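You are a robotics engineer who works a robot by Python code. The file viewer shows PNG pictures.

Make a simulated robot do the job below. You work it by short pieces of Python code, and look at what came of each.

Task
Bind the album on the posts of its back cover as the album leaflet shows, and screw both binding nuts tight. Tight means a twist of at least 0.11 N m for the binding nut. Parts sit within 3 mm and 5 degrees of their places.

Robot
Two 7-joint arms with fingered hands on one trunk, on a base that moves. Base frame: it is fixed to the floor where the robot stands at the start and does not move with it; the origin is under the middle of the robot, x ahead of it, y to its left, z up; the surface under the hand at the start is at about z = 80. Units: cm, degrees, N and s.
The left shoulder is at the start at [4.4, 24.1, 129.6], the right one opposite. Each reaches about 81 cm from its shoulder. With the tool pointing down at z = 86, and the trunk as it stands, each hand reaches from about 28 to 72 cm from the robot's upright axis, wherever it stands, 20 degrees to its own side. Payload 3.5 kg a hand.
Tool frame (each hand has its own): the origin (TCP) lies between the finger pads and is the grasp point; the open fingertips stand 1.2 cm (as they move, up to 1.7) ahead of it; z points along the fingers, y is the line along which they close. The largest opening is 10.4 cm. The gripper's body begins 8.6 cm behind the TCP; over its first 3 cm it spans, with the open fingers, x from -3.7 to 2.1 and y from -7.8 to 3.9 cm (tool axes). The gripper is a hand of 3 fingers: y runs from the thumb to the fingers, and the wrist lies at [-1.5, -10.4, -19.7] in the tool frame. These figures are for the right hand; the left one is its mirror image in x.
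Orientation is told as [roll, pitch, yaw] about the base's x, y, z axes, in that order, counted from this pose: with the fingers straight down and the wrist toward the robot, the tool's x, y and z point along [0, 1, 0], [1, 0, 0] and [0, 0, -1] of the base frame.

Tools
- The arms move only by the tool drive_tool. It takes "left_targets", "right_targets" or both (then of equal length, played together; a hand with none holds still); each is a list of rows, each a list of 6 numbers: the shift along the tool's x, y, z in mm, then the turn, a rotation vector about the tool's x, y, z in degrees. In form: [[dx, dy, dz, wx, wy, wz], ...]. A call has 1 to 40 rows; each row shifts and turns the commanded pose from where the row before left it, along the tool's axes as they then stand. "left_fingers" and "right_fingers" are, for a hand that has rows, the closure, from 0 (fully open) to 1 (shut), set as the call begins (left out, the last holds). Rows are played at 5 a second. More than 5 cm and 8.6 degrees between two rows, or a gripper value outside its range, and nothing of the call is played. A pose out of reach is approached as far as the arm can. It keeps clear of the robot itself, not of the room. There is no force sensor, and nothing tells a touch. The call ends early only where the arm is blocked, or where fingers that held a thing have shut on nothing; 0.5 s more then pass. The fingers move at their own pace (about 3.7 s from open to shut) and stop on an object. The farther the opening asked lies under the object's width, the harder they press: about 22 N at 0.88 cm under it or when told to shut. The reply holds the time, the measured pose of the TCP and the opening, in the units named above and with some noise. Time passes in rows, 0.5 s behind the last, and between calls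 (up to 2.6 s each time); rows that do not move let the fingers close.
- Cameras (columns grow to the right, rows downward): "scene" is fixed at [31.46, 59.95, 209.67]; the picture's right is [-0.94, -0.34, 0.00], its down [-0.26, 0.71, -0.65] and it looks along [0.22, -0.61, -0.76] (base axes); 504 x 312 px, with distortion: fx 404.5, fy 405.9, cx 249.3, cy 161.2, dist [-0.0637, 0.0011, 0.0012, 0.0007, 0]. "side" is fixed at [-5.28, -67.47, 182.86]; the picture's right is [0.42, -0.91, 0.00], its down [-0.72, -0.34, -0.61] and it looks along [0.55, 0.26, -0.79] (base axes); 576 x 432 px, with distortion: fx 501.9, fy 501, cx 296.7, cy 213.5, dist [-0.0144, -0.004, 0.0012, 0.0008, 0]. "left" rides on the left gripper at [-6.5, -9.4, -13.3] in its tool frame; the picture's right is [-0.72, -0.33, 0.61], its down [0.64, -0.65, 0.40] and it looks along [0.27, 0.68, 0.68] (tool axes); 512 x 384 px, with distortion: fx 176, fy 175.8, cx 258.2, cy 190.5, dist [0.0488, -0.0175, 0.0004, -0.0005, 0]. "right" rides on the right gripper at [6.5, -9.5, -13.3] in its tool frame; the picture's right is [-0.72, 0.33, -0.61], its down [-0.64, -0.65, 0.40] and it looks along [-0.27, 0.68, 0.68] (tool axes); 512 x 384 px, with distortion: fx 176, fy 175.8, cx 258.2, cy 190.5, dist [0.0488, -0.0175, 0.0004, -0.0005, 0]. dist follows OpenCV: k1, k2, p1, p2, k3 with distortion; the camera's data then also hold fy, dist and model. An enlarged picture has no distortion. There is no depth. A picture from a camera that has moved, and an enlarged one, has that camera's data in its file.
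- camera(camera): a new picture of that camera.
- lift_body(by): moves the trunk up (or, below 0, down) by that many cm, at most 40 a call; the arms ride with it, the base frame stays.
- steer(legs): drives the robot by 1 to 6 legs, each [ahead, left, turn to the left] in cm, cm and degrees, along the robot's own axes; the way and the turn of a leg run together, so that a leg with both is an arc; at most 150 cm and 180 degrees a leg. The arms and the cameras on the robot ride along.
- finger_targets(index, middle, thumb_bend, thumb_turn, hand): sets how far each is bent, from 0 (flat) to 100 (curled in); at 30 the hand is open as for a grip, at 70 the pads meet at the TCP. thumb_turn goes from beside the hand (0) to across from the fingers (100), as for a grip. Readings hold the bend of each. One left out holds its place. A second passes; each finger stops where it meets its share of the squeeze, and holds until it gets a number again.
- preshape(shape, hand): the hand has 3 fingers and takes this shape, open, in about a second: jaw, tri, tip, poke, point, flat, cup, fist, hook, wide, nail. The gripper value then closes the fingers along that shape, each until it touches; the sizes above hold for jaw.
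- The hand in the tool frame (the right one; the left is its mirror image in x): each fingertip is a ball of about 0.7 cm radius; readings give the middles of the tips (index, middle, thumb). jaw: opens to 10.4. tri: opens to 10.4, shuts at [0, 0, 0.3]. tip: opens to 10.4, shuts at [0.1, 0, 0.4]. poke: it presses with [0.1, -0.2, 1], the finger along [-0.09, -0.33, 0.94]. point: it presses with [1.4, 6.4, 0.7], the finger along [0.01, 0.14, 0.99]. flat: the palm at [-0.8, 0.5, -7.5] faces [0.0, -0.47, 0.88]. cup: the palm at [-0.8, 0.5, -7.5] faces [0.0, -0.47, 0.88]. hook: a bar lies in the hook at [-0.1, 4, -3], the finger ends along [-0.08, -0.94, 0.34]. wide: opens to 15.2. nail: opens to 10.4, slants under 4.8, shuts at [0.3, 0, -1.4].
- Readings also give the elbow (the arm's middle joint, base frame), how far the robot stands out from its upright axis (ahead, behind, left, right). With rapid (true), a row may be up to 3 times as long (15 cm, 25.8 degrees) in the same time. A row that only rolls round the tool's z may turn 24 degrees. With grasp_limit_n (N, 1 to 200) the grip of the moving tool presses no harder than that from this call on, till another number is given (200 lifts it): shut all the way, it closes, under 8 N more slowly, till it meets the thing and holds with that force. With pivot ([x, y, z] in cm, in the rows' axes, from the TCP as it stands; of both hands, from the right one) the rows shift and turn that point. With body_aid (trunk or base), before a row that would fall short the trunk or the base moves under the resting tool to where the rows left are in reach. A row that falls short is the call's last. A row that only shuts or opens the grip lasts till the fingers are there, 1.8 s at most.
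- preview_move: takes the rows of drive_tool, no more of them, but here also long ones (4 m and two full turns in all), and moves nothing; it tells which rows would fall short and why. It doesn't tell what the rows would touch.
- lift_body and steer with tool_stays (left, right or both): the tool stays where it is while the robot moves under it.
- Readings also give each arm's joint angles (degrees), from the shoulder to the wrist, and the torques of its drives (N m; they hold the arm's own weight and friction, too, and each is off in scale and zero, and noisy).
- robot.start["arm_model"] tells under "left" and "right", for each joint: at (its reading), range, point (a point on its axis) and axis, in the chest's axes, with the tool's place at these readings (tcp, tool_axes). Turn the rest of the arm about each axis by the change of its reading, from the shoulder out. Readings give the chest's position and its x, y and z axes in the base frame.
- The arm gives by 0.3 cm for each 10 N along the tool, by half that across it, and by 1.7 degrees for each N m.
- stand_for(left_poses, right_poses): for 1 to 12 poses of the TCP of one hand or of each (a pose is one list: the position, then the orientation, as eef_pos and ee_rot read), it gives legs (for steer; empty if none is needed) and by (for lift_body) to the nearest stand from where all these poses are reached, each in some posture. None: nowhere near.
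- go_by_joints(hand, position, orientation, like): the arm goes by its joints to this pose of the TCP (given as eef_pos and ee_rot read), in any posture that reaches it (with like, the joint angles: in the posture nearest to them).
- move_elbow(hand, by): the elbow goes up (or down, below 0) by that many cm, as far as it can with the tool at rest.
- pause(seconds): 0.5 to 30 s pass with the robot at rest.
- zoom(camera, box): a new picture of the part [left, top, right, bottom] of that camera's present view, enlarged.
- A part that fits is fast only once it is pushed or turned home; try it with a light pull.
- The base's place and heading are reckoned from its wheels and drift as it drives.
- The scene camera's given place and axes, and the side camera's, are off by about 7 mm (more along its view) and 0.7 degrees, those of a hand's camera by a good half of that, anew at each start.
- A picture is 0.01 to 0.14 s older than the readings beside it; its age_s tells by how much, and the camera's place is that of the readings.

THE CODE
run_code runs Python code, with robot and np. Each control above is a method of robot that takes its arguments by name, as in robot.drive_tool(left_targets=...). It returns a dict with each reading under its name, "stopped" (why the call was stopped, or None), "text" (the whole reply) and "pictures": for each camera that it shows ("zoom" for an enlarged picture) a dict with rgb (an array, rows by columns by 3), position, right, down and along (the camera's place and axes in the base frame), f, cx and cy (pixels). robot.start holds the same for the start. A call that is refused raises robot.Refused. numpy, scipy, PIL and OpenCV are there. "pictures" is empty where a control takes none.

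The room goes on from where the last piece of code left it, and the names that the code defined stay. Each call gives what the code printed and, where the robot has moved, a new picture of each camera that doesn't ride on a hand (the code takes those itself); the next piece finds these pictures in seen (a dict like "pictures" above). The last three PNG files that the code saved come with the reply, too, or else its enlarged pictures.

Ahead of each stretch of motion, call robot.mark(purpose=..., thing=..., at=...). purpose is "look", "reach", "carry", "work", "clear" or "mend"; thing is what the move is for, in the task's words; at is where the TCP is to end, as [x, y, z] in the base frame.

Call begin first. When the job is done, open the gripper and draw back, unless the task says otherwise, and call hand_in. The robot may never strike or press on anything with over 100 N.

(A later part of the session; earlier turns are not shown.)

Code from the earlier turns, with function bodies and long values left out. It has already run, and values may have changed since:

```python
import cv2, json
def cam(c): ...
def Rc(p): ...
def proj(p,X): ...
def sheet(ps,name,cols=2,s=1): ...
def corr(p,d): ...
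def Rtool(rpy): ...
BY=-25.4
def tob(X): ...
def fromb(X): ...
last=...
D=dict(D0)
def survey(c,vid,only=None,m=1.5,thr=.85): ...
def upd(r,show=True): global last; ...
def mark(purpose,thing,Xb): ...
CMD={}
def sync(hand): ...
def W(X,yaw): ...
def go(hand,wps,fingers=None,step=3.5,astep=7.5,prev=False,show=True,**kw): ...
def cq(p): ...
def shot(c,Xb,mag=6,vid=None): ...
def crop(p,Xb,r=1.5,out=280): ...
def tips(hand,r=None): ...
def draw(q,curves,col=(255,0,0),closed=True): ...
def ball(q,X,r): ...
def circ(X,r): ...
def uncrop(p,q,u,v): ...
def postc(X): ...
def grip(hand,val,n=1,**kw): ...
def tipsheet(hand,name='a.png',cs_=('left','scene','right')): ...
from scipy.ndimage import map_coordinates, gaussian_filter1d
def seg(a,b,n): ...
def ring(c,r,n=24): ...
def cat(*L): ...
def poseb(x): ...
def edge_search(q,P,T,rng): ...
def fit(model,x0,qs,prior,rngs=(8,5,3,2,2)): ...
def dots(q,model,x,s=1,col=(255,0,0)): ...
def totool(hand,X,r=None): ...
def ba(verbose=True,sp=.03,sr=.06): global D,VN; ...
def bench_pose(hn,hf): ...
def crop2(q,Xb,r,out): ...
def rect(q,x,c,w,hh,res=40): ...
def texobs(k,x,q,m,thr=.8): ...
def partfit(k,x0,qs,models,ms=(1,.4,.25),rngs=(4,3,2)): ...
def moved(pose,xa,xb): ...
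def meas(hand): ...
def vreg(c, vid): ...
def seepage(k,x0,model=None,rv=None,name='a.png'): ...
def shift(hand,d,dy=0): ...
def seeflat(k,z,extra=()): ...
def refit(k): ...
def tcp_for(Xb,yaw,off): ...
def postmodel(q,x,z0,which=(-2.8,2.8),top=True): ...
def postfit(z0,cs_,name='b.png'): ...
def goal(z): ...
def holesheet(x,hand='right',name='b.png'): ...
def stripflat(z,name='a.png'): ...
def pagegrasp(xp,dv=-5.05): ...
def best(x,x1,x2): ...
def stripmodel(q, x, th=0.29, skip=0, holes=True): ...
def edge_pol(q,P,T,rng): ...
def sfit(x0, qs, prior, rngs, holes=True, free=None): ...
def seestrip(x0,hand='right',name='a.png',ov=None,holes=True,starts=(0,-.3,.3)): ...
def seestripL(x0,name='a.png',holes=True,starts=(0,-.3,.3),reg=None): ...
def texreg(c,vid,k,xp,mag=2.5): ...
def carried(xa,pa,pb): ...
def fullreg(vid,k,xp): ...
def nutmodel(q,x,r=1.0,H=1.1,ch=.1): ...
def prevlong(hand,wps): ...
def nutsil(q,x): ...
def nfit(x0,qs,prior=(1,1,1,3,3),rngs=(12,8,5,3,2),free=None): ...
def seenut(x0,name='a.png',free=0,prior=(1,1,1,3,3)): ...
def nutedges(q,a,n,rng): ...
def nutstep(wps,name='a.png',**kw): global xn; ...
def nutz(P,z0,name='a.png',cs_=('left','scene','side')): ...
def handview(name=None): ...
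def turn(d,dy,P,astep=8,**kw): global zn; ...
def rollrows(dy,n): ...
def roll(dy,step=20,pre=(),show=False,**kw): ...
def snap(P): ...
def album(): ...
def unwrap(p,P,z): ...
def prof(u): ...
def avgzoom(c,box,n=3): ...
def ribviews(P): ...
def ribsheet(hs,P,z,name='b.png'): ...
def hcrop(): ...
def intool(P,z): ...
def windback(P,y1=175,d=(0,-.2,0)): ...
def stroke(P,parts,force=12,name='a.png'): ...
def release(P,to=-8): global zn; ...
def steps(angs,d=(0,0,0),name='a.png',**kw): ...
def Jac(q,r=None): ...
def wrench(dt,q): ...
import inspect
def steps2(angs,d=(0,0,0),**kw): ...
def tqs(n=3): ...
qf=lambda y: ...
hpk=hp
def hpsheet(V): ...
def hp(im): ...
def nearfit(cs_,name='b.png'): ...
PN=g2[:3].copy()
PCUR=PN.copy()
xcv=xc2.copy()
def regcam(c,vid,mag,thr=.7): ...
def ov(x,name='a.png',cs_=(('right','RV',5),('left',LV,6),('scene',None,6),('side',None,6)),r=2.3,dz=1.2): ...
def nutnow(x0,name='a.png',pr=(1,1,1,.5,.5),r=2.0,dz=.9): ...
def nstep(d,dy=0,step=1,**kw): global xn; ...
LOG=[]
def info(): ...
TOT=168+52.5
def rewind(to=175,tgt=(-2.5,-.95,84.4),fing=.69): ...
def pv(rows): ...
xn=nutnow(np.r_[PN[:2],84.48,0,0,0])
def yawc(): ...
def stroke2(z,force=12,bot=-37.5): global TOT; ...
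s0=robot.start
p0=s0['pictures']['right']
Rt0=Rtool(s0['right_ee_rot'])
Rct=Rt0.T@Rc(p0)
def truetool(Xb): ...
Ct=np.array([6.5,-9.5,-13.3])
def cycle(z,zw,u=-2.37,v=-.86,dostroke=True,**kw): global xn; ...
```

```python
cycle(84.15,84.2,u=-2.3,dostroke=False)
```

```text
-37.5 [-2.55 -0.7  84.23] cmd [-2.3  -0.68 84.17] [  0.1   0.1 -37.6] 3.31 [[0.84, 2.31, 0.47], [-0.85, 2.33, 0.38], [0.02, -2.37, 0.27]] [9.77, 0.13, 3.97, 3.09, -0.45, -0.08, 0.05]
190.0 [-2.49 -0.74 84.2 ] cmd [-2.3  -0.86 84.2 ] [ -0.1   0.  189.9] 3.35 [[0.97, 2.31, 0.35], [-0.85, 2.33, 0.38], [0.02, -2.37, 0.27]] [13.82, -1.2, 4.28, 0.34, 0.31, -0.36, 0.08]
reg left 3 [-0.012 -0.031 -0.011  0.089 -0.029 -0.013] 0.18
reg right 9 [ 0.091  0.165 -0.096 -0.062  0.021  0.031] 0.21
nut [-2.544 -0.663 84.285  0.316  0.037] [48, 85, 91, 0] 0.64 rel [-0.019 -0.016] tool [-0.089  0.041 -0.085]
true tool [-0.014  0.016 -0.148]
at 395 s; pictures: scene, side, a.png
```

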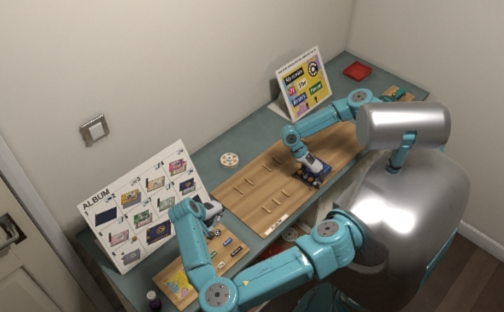

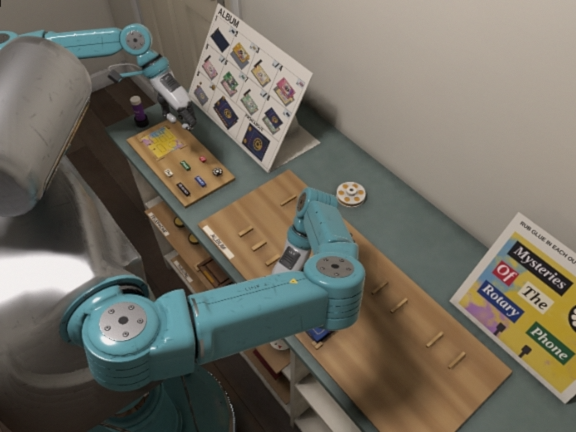

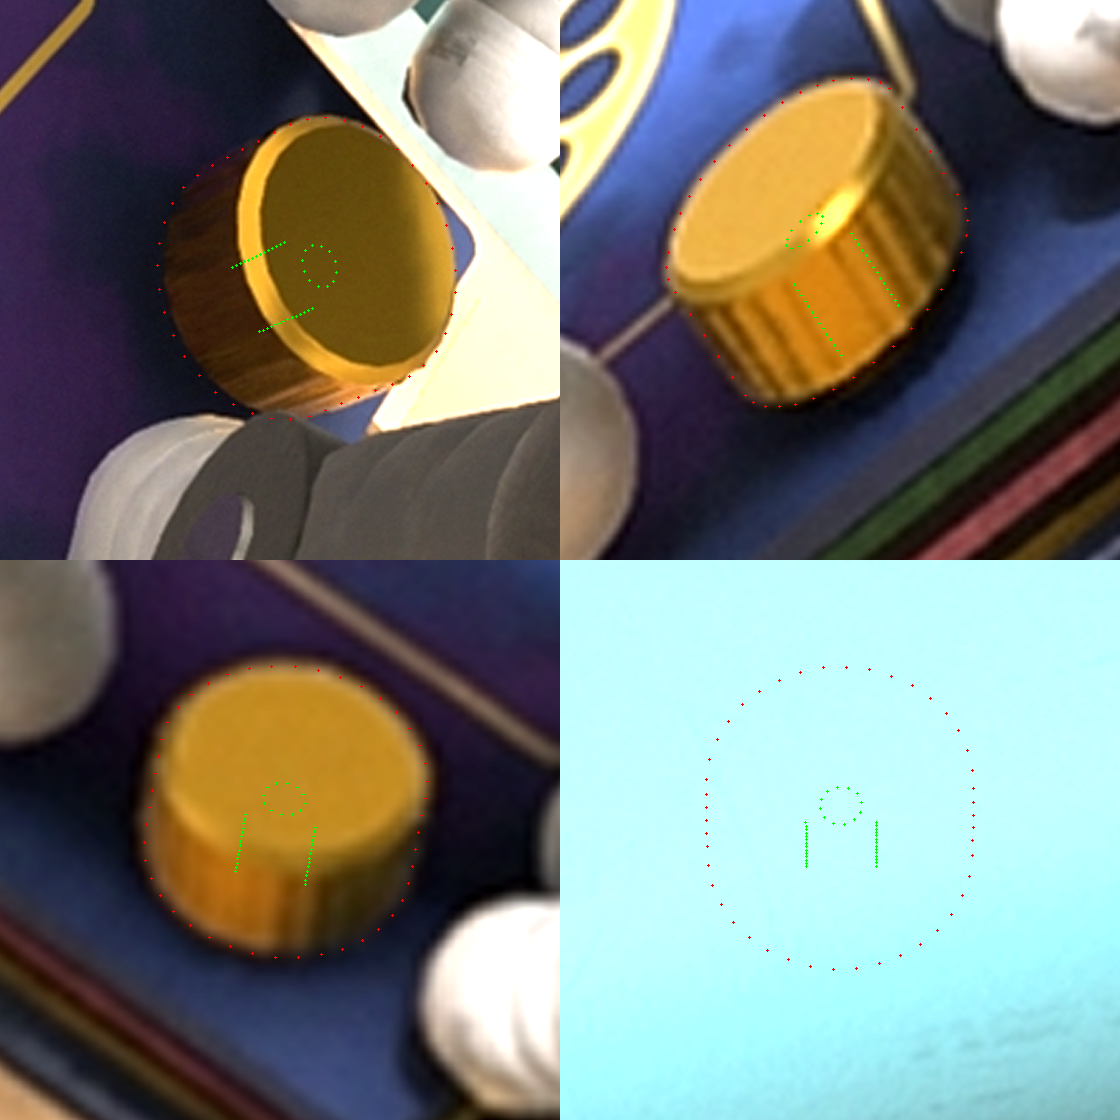

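```python
def cmdat(y,z):
    return [float(np.interp(y,[-40,0,55,111,190],[-2.3,-2.33,-2.35,-2.33,-2.3])),float(np.interp(y,[-40,0,55,111,190],[-.68,-.7,-.8,-.83,-.85])),z]
def turnto(y,z,H):
    global TOT
    y0=yawc();ys=[a for a in(182,111,55,0) if y+4<a<y0-4]+[y]
    go('right',[(cmdat(a,z),a,1) for a in ys],astep=8.4,show=False);info();H.append(hcrop());TOT+=y0-y
    T=np.array(last['right_fingertips']);return T[1,1]-T[0,1]<.36 and T[2,0]>-.28
def hs(H): sheet(H,'a.png',min(len(H),4));sheet([hpk(h,(40,80,190,280),2.5) for h in H],'b.png',min(len(H),4))
upd(robot.drive_tool(right_targets=[[0]*6],right_fingers=1.,grasp_limit_n=200),False);info();H=[hcrop()]
for y in(77.5,10,-27.5):
    if not turnto(y,84.13,H): print('resist');break
hs(H);print(TOT)
```

```text
190.0 [-2.43 -0.76 84.23] cmd [-2.3  -0.86 84.2 ] [  0.   -0.1 189.8] 1.08 [[0.93, 0.94, 0.29], [-0.85, 1.06, 0.38], [0.1, -1.44, 0.28]] [14.18, -1.01, 4.6, 0.22, 0.59, -0.58, 0.04]
77.5 [-2.48 -0.58 84.19] cmd [-2.34 -0.81 84.13] [-0.2 -0.1 77.5] 0.97 [[0.93, 0.94, 0.29], [-0.74, 1.2, 0.36], [-0.13, -1.31, 0.2]] [11.37, 0.54, 5.24, 1.88, 0.32, 0.6, 0.1]
10.0 [-2.67 -0.82 84.08] cmd [-2.33 -0.72 84.13] [ 0.  -0.4  9.8] 1.06 [[0.85, 1.0, 0.3], [-0.77, 1.11, 0.39], [0.11, -1.31, 0.23]] [10.3, 2.03, 4.37, 2.34, -0.63, 0.02, 0.01]
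-27.5 [-2.43 -0.54 84.23] cmd [-2.31 -0.69 84.13] [  0.1   0.3 -27.8] 0.88 [[0.83, 1.02, 0.33], [-1.04, 1.11, 0.43], [0.04, -1.27, 0.31]] [9.72, 2.38, 4.27, 2.04, -0.74, -0.78, 0.05]
1348.0
at 404 s; pictures: scene, side, a.png, b.png
```

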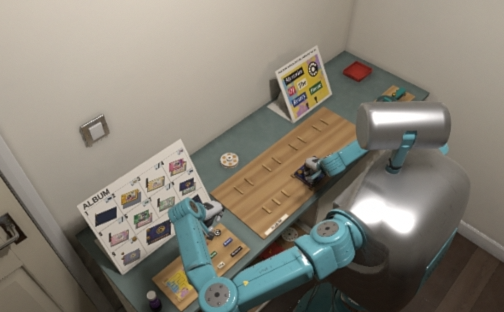

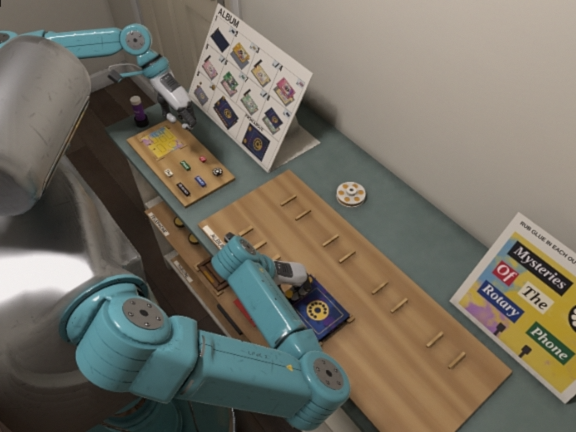

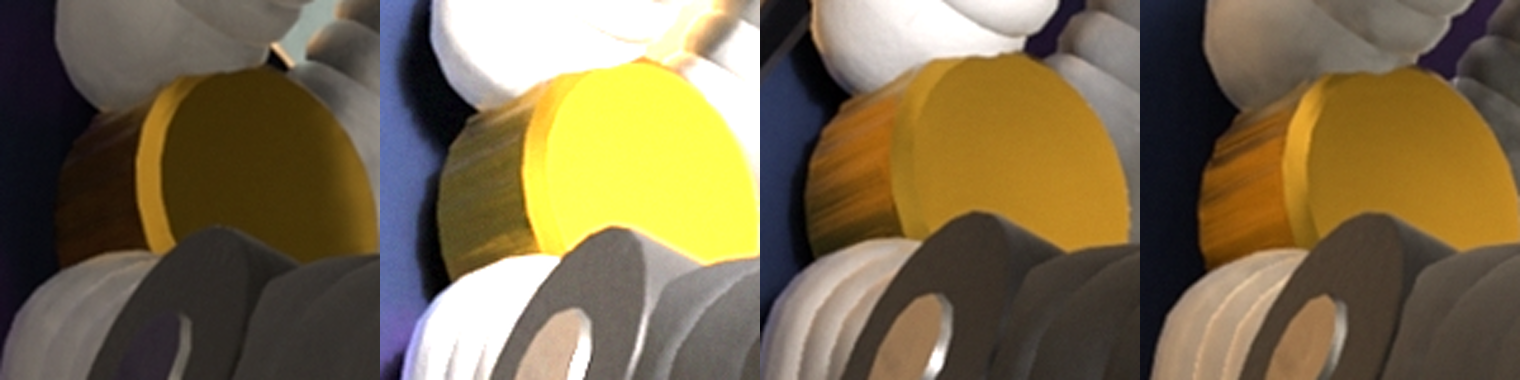

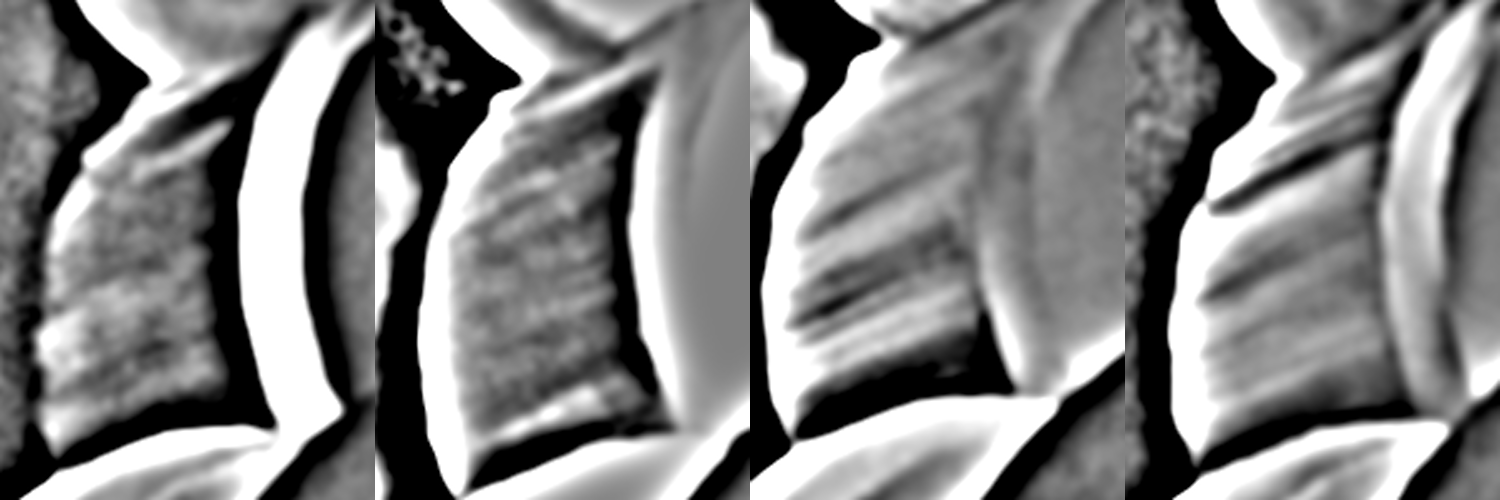

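```python
FREE=[l for l in LOG if l['gap']>2.5]
def freet(y):
    w=np.array([np.exp(-.5*((((l['y']+110)%360-110)-y)/6)**2)*(abs(l['rot'][2]%360-l['y']%360)<3) for l in FREE])
    return None if w.sum()<.05 else (w[:,None]*np.array([l['t'] for l in FREE])).sum(0)/w.sum()
for l in LOG:
    if l['gap']<2.5 and freet(l['y']) is not None:
        w,s=wrench(np.array(l['t'])-freet(l['y']),l['q']);print(round(l['y']),w.round(2),'thumb x',l['tips'][2][0])
qs=[cq(shot(c,xcv[:3]+[0,-5,0])) for c in('scene','side')];print(partfit('cover',xcv,qs,[None]*2))
```

```text
-52 [-4.77 -0.67 -1.74 -0.09 -0.06 -0.11] thumb x 0.06
190 [ 0.12 -0.44  0.82 -0.01  0.    0.  ] thumb x 0.15
-38 [-1.46  2.4   2.83 -0.01 -0.05 -0.09] thumb x 0.08
190 [-2.96  2.52  0.51 -0.    0.01  0.08] thumb x 0.12
-38 [-4.34  1.93  0.49  0.01 -0.01 -0.06] thumb x 0.09
190 [-1.92 -0.04  1.59 -0.01  0.    0.06] thumb x 0.09
-38 [ 0.3  -1.08  0.1  -0.05 -0.03  0.04] thumb x -0.09
190 [-1.92  0.05  1.92  0.07 -0.03 -0.06] thumb x 0.16
-38 [-4.01  0.17  2.15 -0.04  0.   -0.1 ] thumb x 0.09
190 [-0.27 -0.24  1.51  0.06  0.07  0.01] thumb x 0.1
-27 [ 1.11 -3.51  0.02  0.02  0.01 -0.1 ] thumb x 0.04
cover tex [ 0.249 -0.63  82.932  0.105  0.261 -0.619] fin [ 0.249 -0.63  82.931  0.105  0.261 -0.619] n [0, 7] med 0.03 []
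[ 0.249 -0.63  82.931  0.105  0.261 -0.619]
at 404 s; pictures: 2305_zoom.png, 2307_zoom.png
```

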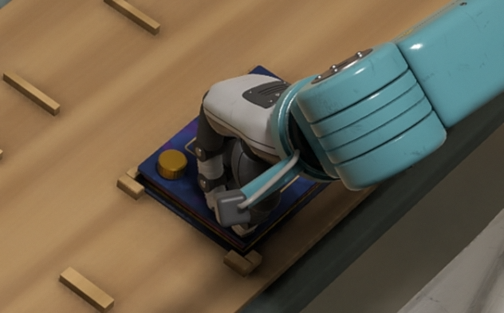

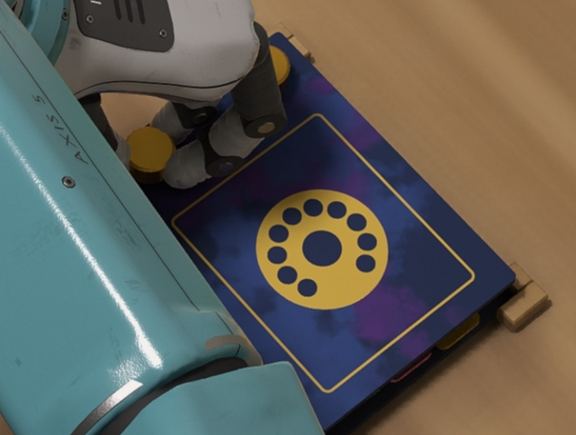

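```python
def knurl(N=6):
    ps=[handview() for i in range(N)];p=dict(ps[-1]);im=np.mean([np.asarray(a['rgb']).astype(np.float32) for a in ps],0)
    g=min(3,170/np.percentile(im[200:260,200:280,0],90));p['rgb']=np.clip(im*g,0,255)
    P0,R0=W([0,0,84],0);Rr=R0@Rct;p['position']=P0+R0@Ct;p['right'],p['down'],p['along']=Rr.T
    q=corr(p,D['right'])
    x,n,e,E=nfit(np.r_[0.05,-.05,84.15,0,0,0],[q],(1,1,.001,.05,.05),(20,12,8,5,3,2))
    th=np.radians(np.arange(70,175,.25));zz=np.linspace(-.28,-.85,20)
    Pp=np.stack([x[0]+.95*np.cos(th)[None]+0*zz[:,None],x[1]+.95*np.sin(th)[None]+0*zz[:,None],x[2]+zz[:,None]+0*th[None]],-1)
    uv=proj(q,np.array([fromb(a) for a in Pp.reshape(-1,3)])).reshape(len(zz),len(th),2).astype(np.float32)
    st=cv2.remap(im,uv[...,0],uv[...,1],cv2.INTER_CUBIC);L=np.log(st[...,:2].sum(2)+6)
    L=L-gaussian_filter1d(L,28,axis=1);pr=L.mean(0);w=np.exp(-.5*((np.degrees(th)-112)/16)**2)
    c=(w*pr*np.exp(24j*th)).sum()/w.sum();ph=np.degrees(np.angle(c))/24%15
    v=np.clip(128+L/max(.02,np.sqrt((w*pr**2).sum()/w.sum()))*45,0,255).astype(np.uint8)
    strip=np.dstack([cv2.resize(v,(840,150),interpolation=cv2.INTER_CUBIC)]*3).copy()
    for a in range(75,175,15): cv2.line(strip,(int((a-70)*8),0),(int((a-70)*8),14),(255,0,0),2)
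    cv2.putText(strip,'%.1f'%yawc(),(740,140),0,.7,(255,255,0),2)
    cr=dots(crop2(q,x[:3]-[0,0,.5],1.6,150),(E[0][0][::4],None),x)['rgb']
    print('knurl yaw %.1f phase %.1f amp %.3f nut tool x %.2f y %.2f n %d'%(yawc(),ph,abs(c),x[1],x[0],n[0]))
    return np.hstack([cr,strip])
K=[knurl(),knurl()];sheet(K,'a.png',1)
```

```text
knurl yaw -27.5 phase 9.8 amp 0.021 nut tool x -0.18 y 0.20 n 36
knurl yaw -27.5 phase 9.9 amp 0.020 nut tool x -0.18 y 0.20 n 37
at 404 s; pictures: a.png
```

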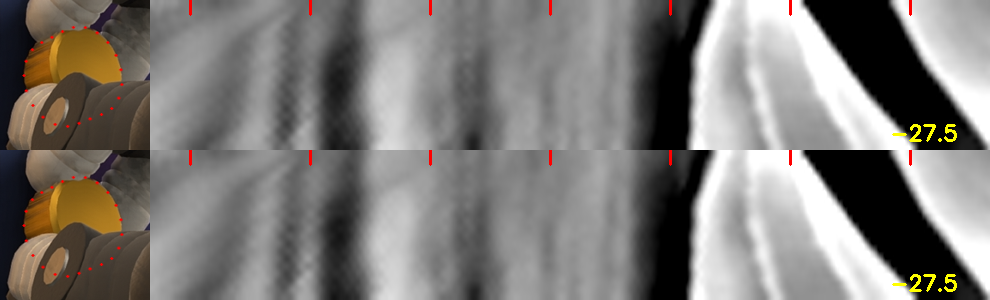

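```python
src=inspect.getsource(knurl).replace('np.arange(70,175,.25)','np.arange(76,129,.25)').replace('-112)/16','-103)/12').replace('range(75,175,15)','range(90,129,15)').replace('(a-70)*8','(a-76)*840/53');exec(src)
if cycle(84.12,84.16,u=-2.3,dostroke=False):
    upd(robot.drive_tool(right_targets=[[0]*6],right_fingers=1.,grasp_limit_n=200),False);info();H=[hcrop()];K=[knurl()]
    for y in(152.5,115):
        ok=turnto(y,84.09,H);K.append(knurl())
        if not ok: print('resist');break
    sheet(H,'b.png',4);sheet(K,'c.png',1);print(TOT)
```

```text
-27.5 [-2.45 -0.61 84.23] cmd [-2.31 -0.69 84.13] [ -0.2   0.  -27.7] 3.16 [[0.77, 2.35, 0.45], [-0.95, 2.28, 0.39], [-0.04, -2.42, 0.32]] [9.52, 0.11, 3.89, 3.21, -0.49, -0.01, 0.03]
190.0 [-2.45 -0.79 84.36] cmd [-2.3  -0.86 84.16] [ -0.2  -0.2 189.9] 3.16 [[0.9, 2.31, 0.4], [-0.95, 2.28, 0.39], [-0.04, -2.42, 0.32]] [14.53, -0.51, 4.14, 0.62, 0.32, -0.29, 0.03]
reg left 3 [ 0.003 -0.026 -0.014  0.113  0.006 -0.006] 0.67
reg right 9 [-0.112  0.049 -0.048 -0.065 -0.001  0.09 ] 0.16
nut [-2.532 -0.659 84.248  0.313 -0.016] [48, 78, 90, 0] 0.42 rel [-0.008 -0.012] tool [-0.145  0.055  0.113]
true tool [-0.007 -0.102 -0.073]
190.0 [-2.51 -0.73 84.22] cmd [-2.3  -0.86 84.16] [ -0.1  -0.1 189.8] 0.88 [[0.93, 0.86, 0.43], [-0.86, 1.0, 0.34], [0.01, -1.38, 0.3]] [14.43, -0.84, 4.67, 0.93, 0.46, -0.44, 0.07]
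knurl yaw 190.0 phase 7.9 amp 0.017 nut tool x -0.11 y 0.05 n 33
152.5 [-2.51 -0.85 84.15] cmd [-2.31 -0.84 84.09] [  0.1  -0.3 152. ] 0.79 [[0.98, 0.7, 0.45], [-0.79, 1.1, 0.37], [-0.23, -1.36, 0.18]] [13.56, 1.58, 4.23, 0.48, 0.1, -0.58, 0.17]
knurl yaw 152.5 phase 1.0 amp 0.008 nut tool x -0.19 y 0.08 n 44
resist
1385.5
at 412 s; pictures: scene, side, a.png, b.png, c.png
```

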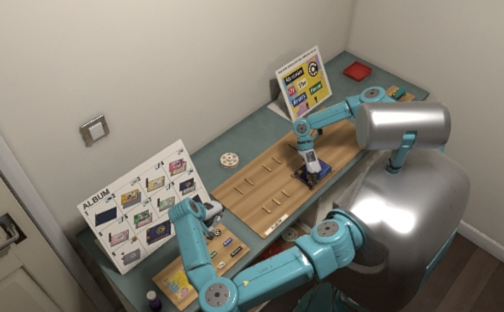

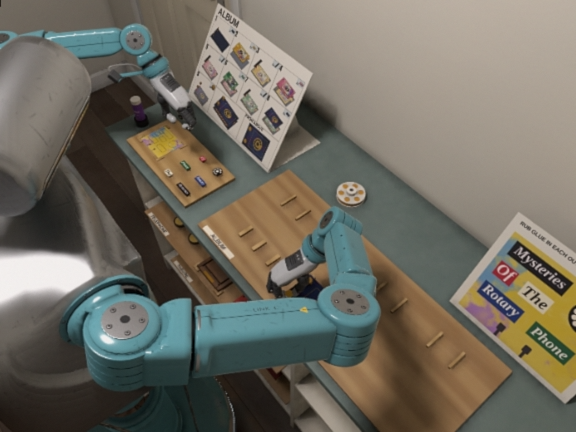

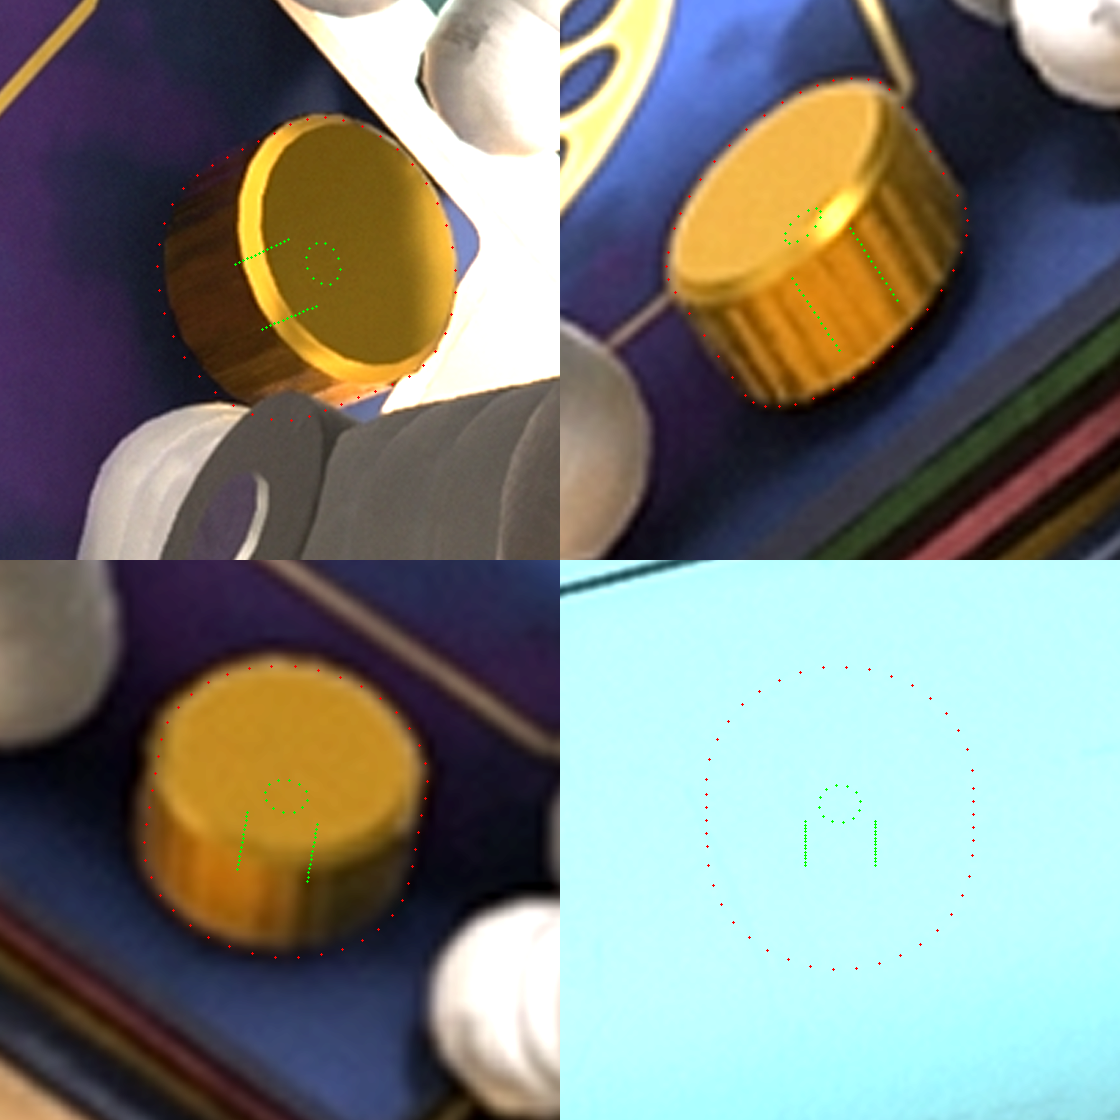

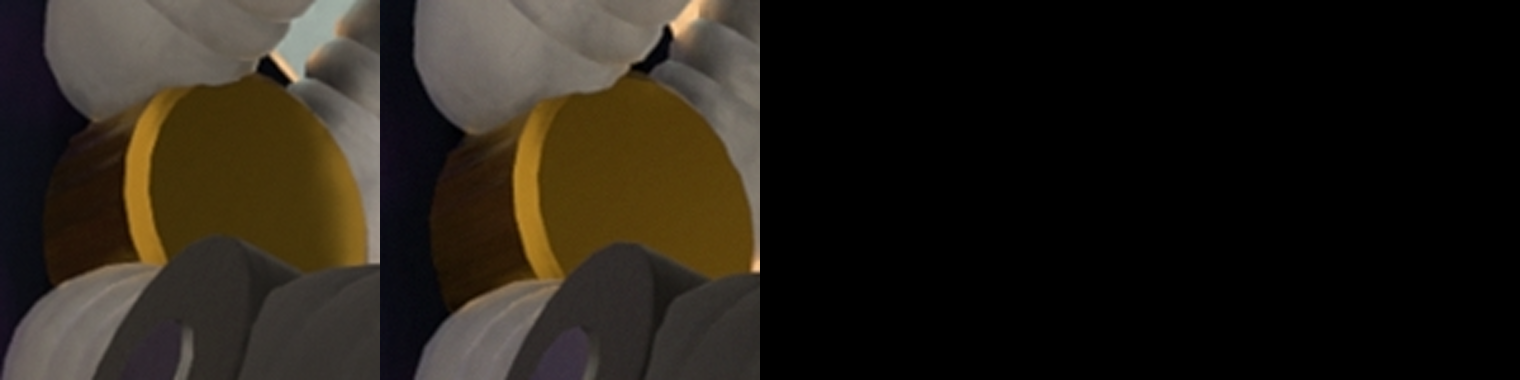

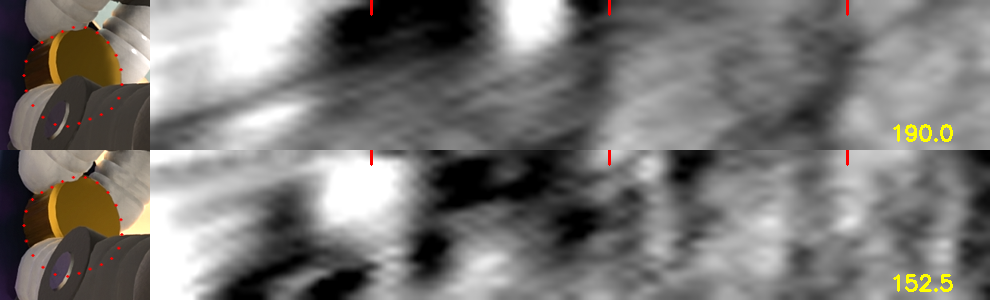

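```python
def lview(N=3):
    P=np.r_[PCUR[:2],83.6];ps=[robot.zoom(camera='left',box=LBOX)['pictures']['zoom'] for i in range(N)]
    im=np.mean([np.asarray(a['rgb']).astype(np.float32) for a in ps],0)[192-40:192+40,256-40:256+40]
    return np.clip(cv2.resize(im,(380,380),interpolation=cv2.INTER_CUBIC)*1.7,0,255).astype(np.uint8)
u,v=proj(corr(cam('left'),D['left']),fromb(np.r_[PCUR[:2],83.6]))[0];LBOX=[int(round(u-42.5)),int(round(v-32)),int(round(u-42.5))+85,int(round(v-32))+64]
L=[lview()];H=[hcrop()]
for y in(145,137.5,130):
    turnto(y,84.08,H);L.append(lview())
    if last['right_fingertips'][0][1]<.55: break
sheet(H+L,'a.png',len(H));print(TOT)
```

```text
145.0 [-2.52 -0.8  84.12] cmd [-2.32 -0.84 84.08] [  0.2  -0.1 145. ] 0.78 [[1.06, 0.81, 0.38], [-0.79, 1.1, 0.37], [-0.05, -1.43, 0.29]] [13.55, 0.92, 4.86, 0.83, 0.49, -0.19, 0.01]
137.5 [-2.49 -0.82 84.1 ] cmd [-2.32 -0.84 84.08] [  0.2  -0.2 137.3] 0.84 [[1.06, 0.81, 0.38], [-0.94, 1.0, 0.39], [0.08, -1.29, 0.18]] [12.69, 0.6, 5.03, 1.32, 0.65, -0.03, 0.11]
130.0 [-2.49 -0.83 84.2 ] cmd [-2.32 -0.83 84.08] [  0.2  -0.2 130.2] 0.72 [[1.06, 0.81, 0.38], [-0.94, 1.0, 0.39], [0.06, -1.31, 0.26]] [13.0, 0.83, 4.86, 1.1, 0.51, -0.09, 0.11]
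1408.0
at 414 s; pictures: scene, side, a.png
```

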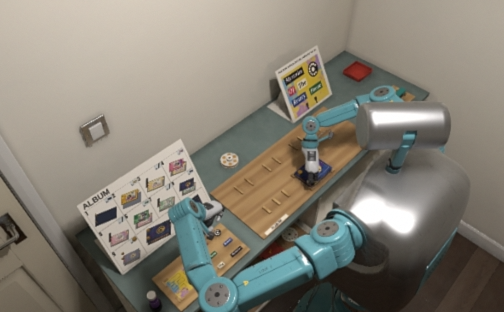

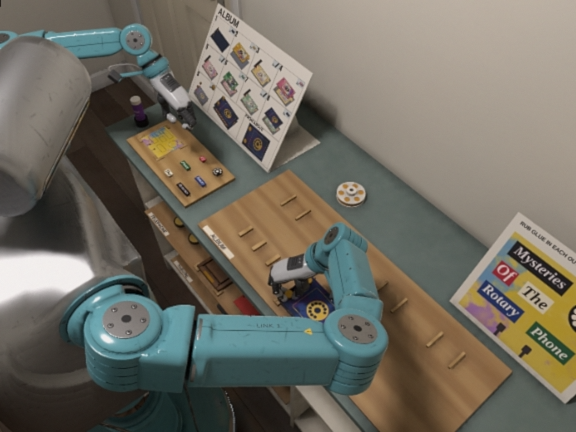

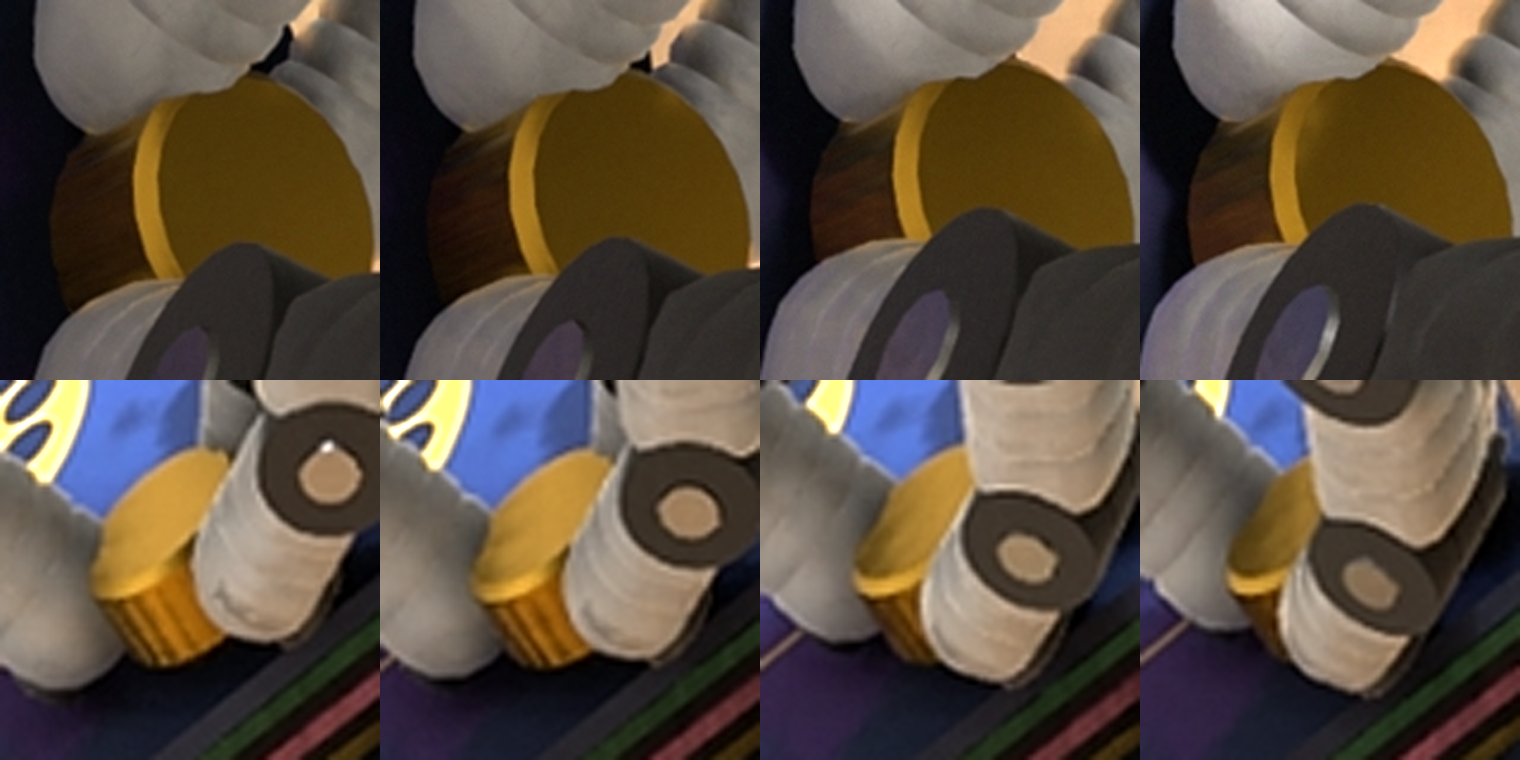

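```python
def circ():
    T=np.array(last['right_fingertips'])[:,:2];A=2*(T[1:]-T[0]);b=(T[1:]**2).sum(1)-(T[0]**2).sum();return np.linalg.solve(A,b)
H=[hcrop()];K=[knurl()]
for y in(92.5,55,17.5):
    turnto(y,84.07,H);K.append(knurl());print('centre',circ())
    if circ()[0]<-.33: print('resist');break
sheet(H,'a.png',4);sheet(K,'c.png',1);print(TOT)
```

```text
knurl yaw 130.0 phase 2.5 amp 0.020 nut tool x -0.12 y 0.16 n 23
92.5 [-2.51 -0.81 84.11] cmd [-2.34 -0.82 84.07] [ 0.2  0.1 92.5] 0.72 [[1.06, 0.81, 0.38], [-0.94, 1.0, 0.39], [0.06, -1.31, 0.26]] [11.97, 2.31, 4.59, 1.06, 0.08, 0.18, 0.04]
knurl yaw 92.5 phase 12.2 amp 0.011 nut tool x -0.07 y 0.20 n 23
centre [-0.024  0.025]
55.0 [-2.49 -0.8  84.13] cmd [-2.35 -0.8  84.07] [ 0.   0.1 54.7] 0.8 [[0.98, 0.88, 0.49], [-1.01, 1.08, 0.38], [-0.01, -1.3, 0.22]] [11.07, 3.49, 5.51, 0.82, -0.52, 0.07, -0.04]
knurl yaw 55.0 phase 9.5 amp 0.020 nut tool x -0.12 y 0.24 n 22
centre [-0.108  0.059]
17.5 [-2.45 -0.65 84.01] cmd [-2.34 -0.73 84.07] [ 0.  -0.2 17.1] 0.72 [[0.99, 0.8, 0.36], [-0.96, 1.09, 0.35], [-0.04, -1.4, 0.29]] [9.31, 5.09, 4.71, 1.91, -0.75, -0.59, -0.02]
knurl yaw 17.5 phase 14.6 amp 0.032 nut tool x -0.12 y 0.19 n 29
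centre [-0.128 -0.018]
1520.5
at 418 s; pictures: scene, side, a.png, c.png
```

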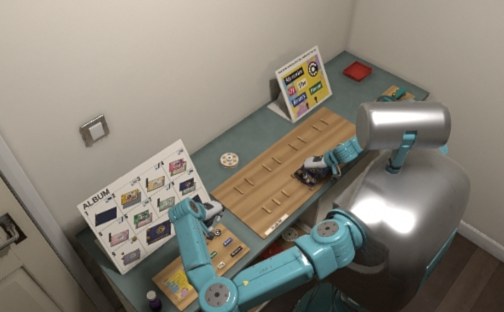

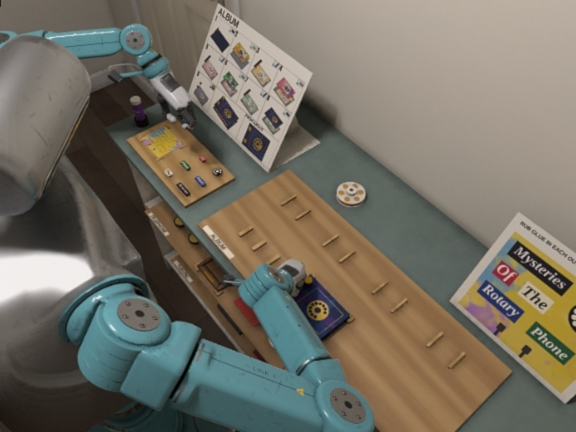

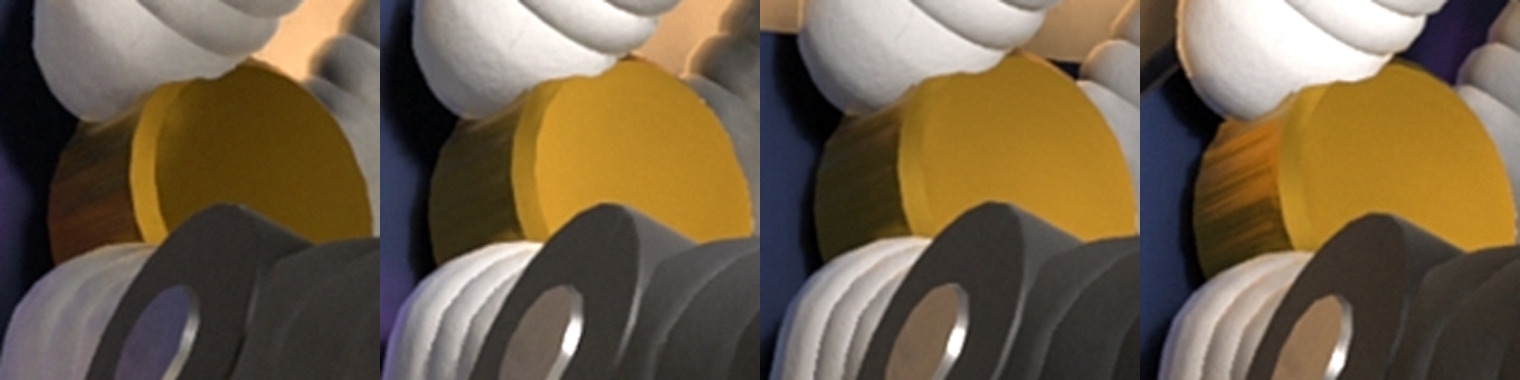

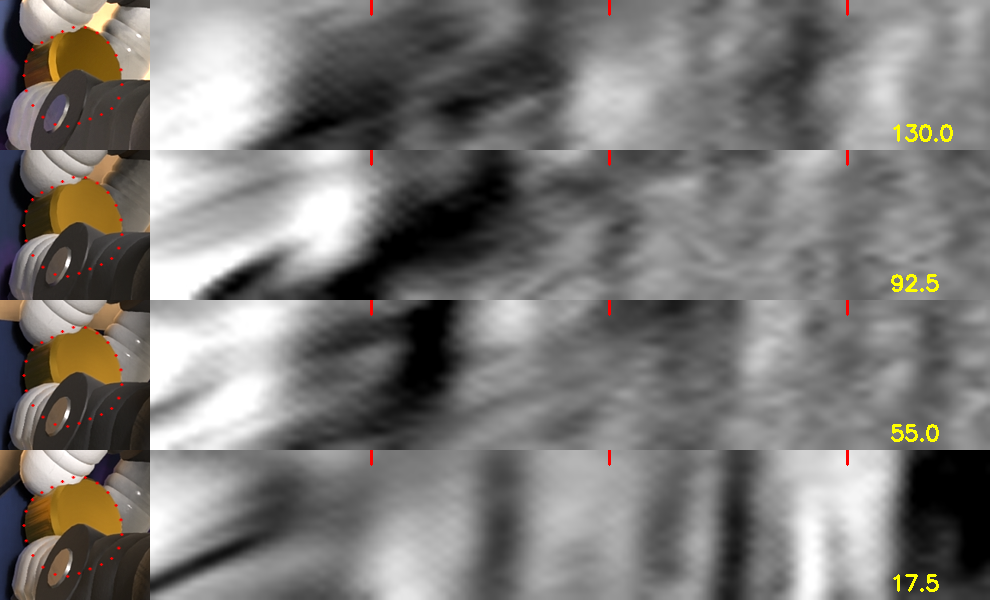

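```python
def cmdat(y,z):
    return [float(np.interp(y,[-40,10,55,111,190],[-2.3,-2.35,-2.35,-2.33,-2.3])),float(np.interp(y,[-40,10,55,111,190],[-.58,-.56,-.68,-.8,-.85])),z]
H=[hcrop()];K=[knurl()]
for y in(10,-12.5,-35):
    turnto(y,84.07,H);K.append(knurl());print('centre',circ())
    if circ()[0]<-.33: print('resist');break
hs(H);sheet(K,'c.png',1);print(TOT)
```

```text
knurl yaw 17.5 phase 11.4 amp 0.038 nut tool x -0.15 y 0.19 n 27
10.0 [-2.56 -0.48 84.25] cmd [-2.35 -0.56 84.07] [ 0.  -0.3  9.9] 0.72 [[0.99, 0.8, 0.36], [-0.96, 1.09, 0.35], [-0.08, -1.31, 0.3]] [9.36, 1.89, 3.9, 2.61, -0.33, 0.08, 0.04]
knurl yaw 10.0 phase 1.1 amp 0.020 nut tool x -0.15 y 0.19 n 28
centre [-0.12   0.037]
-12.5 [-2.4  -0.53 84.13] cmd [-2.33 -0.57 84.07] [ -0.1  -0.2 -12.6] 0.7 [[0.99, 0.8, 0.36], [-0.96, 1.09, 0.35], [-0.08, -1.31, 0.3]] [9.19, 2.15, 4.25, 2.78, -0.66, -0.43, 0.09]
knurl yaw -12.5 phase 6.3 amp 0.031 nut tool x -0.19 y 0.15 n 37
centre [-0.12   0.037]
-35.0 [-2.36 -0.52 84.16] cmd [-2.3  -0.58 84.07] [ -0.2  -0.2 -35. ] 0.7 [[0.99, 0.75, 0.32], [-1.03, 1.06, 0.44], [-0.19, -1.38, 0.34]] [9.55, 0.47, 3.56, 2.93, -0.44, -0.35, 0.02]
knurl yaw -35.0 phase 9.6 amp 0.042 nut tool x -0.22 y 0.14 n 37
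centre [-0.16  -0.005]
1573.0
at 421 s; pictures: scene, side, a.png, b.png, c.png
```

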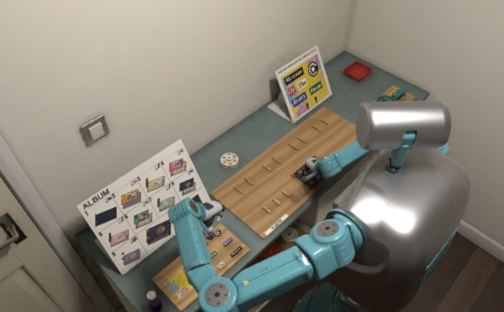

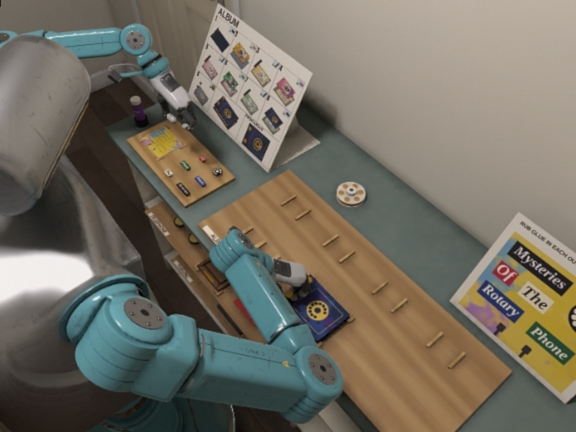

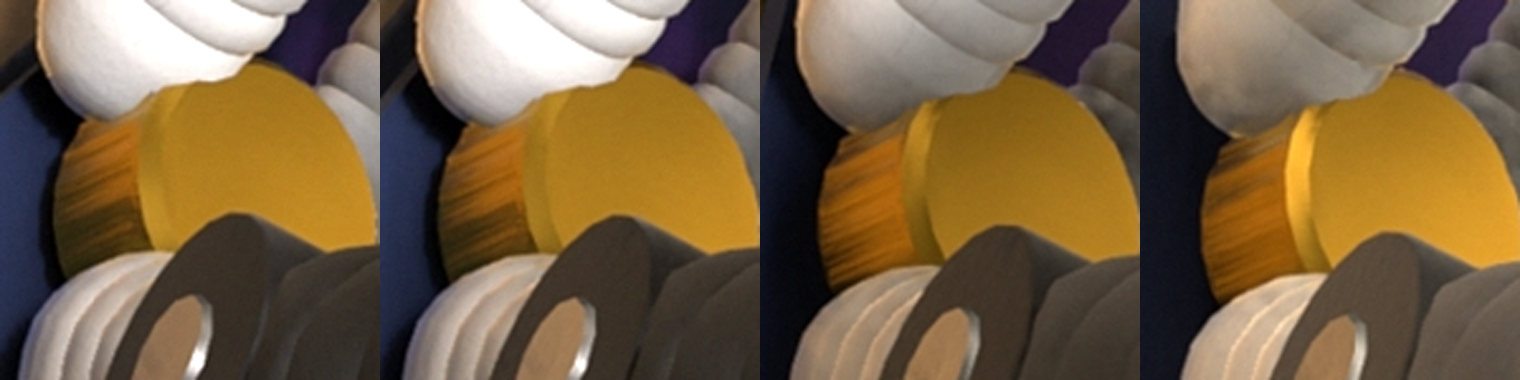

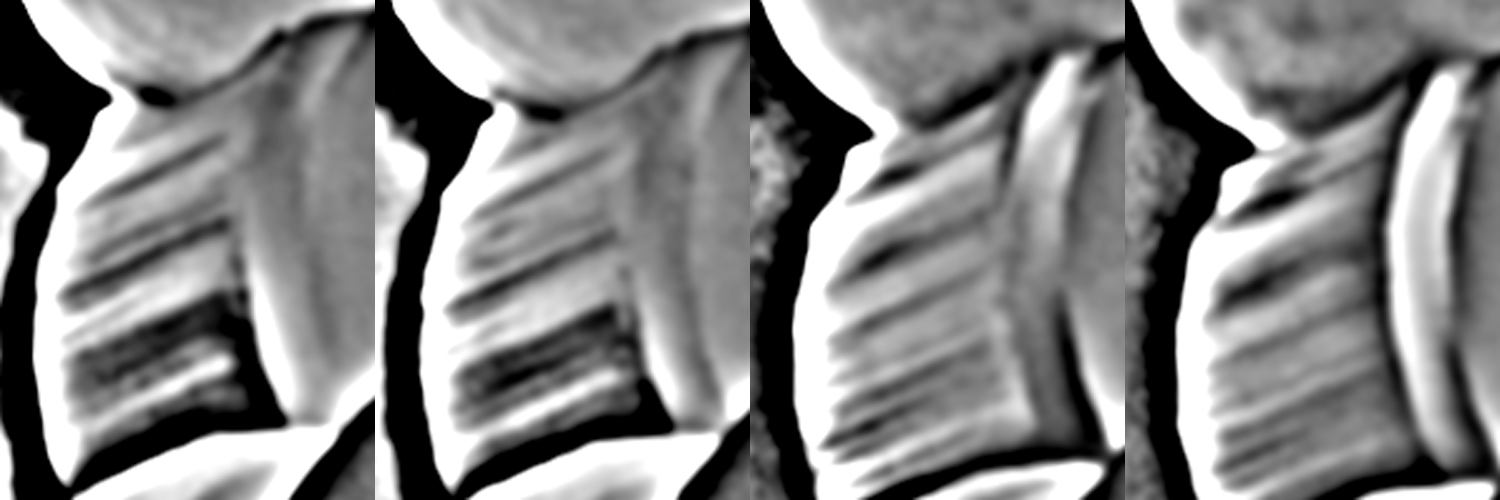

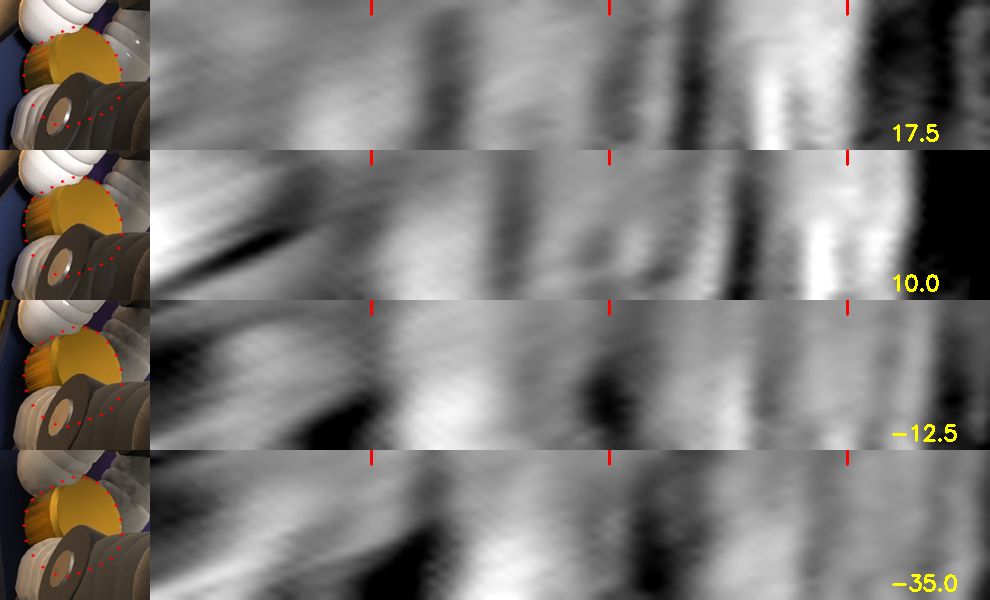

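```python
rewind(85,(-2.37,-.8,84.12));print(last['right_joint angles'])
xn=nutnow(np.r_[PN[:2],84.2,0,0,0]);print(truetool(xn[:3]))
```

```text
-35.0 [-2.38 -0.53 84.18] cmd [-2.3  -0.58 84.07] [ -0.1  -0.2 -35. ] 3.21 [[0.88, 2.34, 0.41], [-0.87, 2.44, 0.41], [-0.05, -2.52, 0.3]] [9.88, 0.3, 3.77, 3.12, -0.47, -0.05, 0.01]
85.0 [-2.78 -0.67 84.08] cmd [-2.37 -0.8  84.12] [ 0.6  0.  84.3] 3.1 [[0.88, 2.34, 0.41], [-0.87, 2.44, 0.41], [0.49, -2.15, 0.28]] [14.81, 0.4, 6.84, -1.24, -0.67, 1.54, -0.39]
[88.5, 50.5, -117.6, 107.7, 102.5, -28.6, -44.0]
none
none
nut [-2.461 -0.713 84.2    0.014  0.013] [5, 0, 0, 0] 0.81 rel [ 0.064 -0.066] tool [-0.318 -0.011 -0.123]
[-0.37  -0.041 -0.105]
at 424 s; pictures: scene, side, a.png
```

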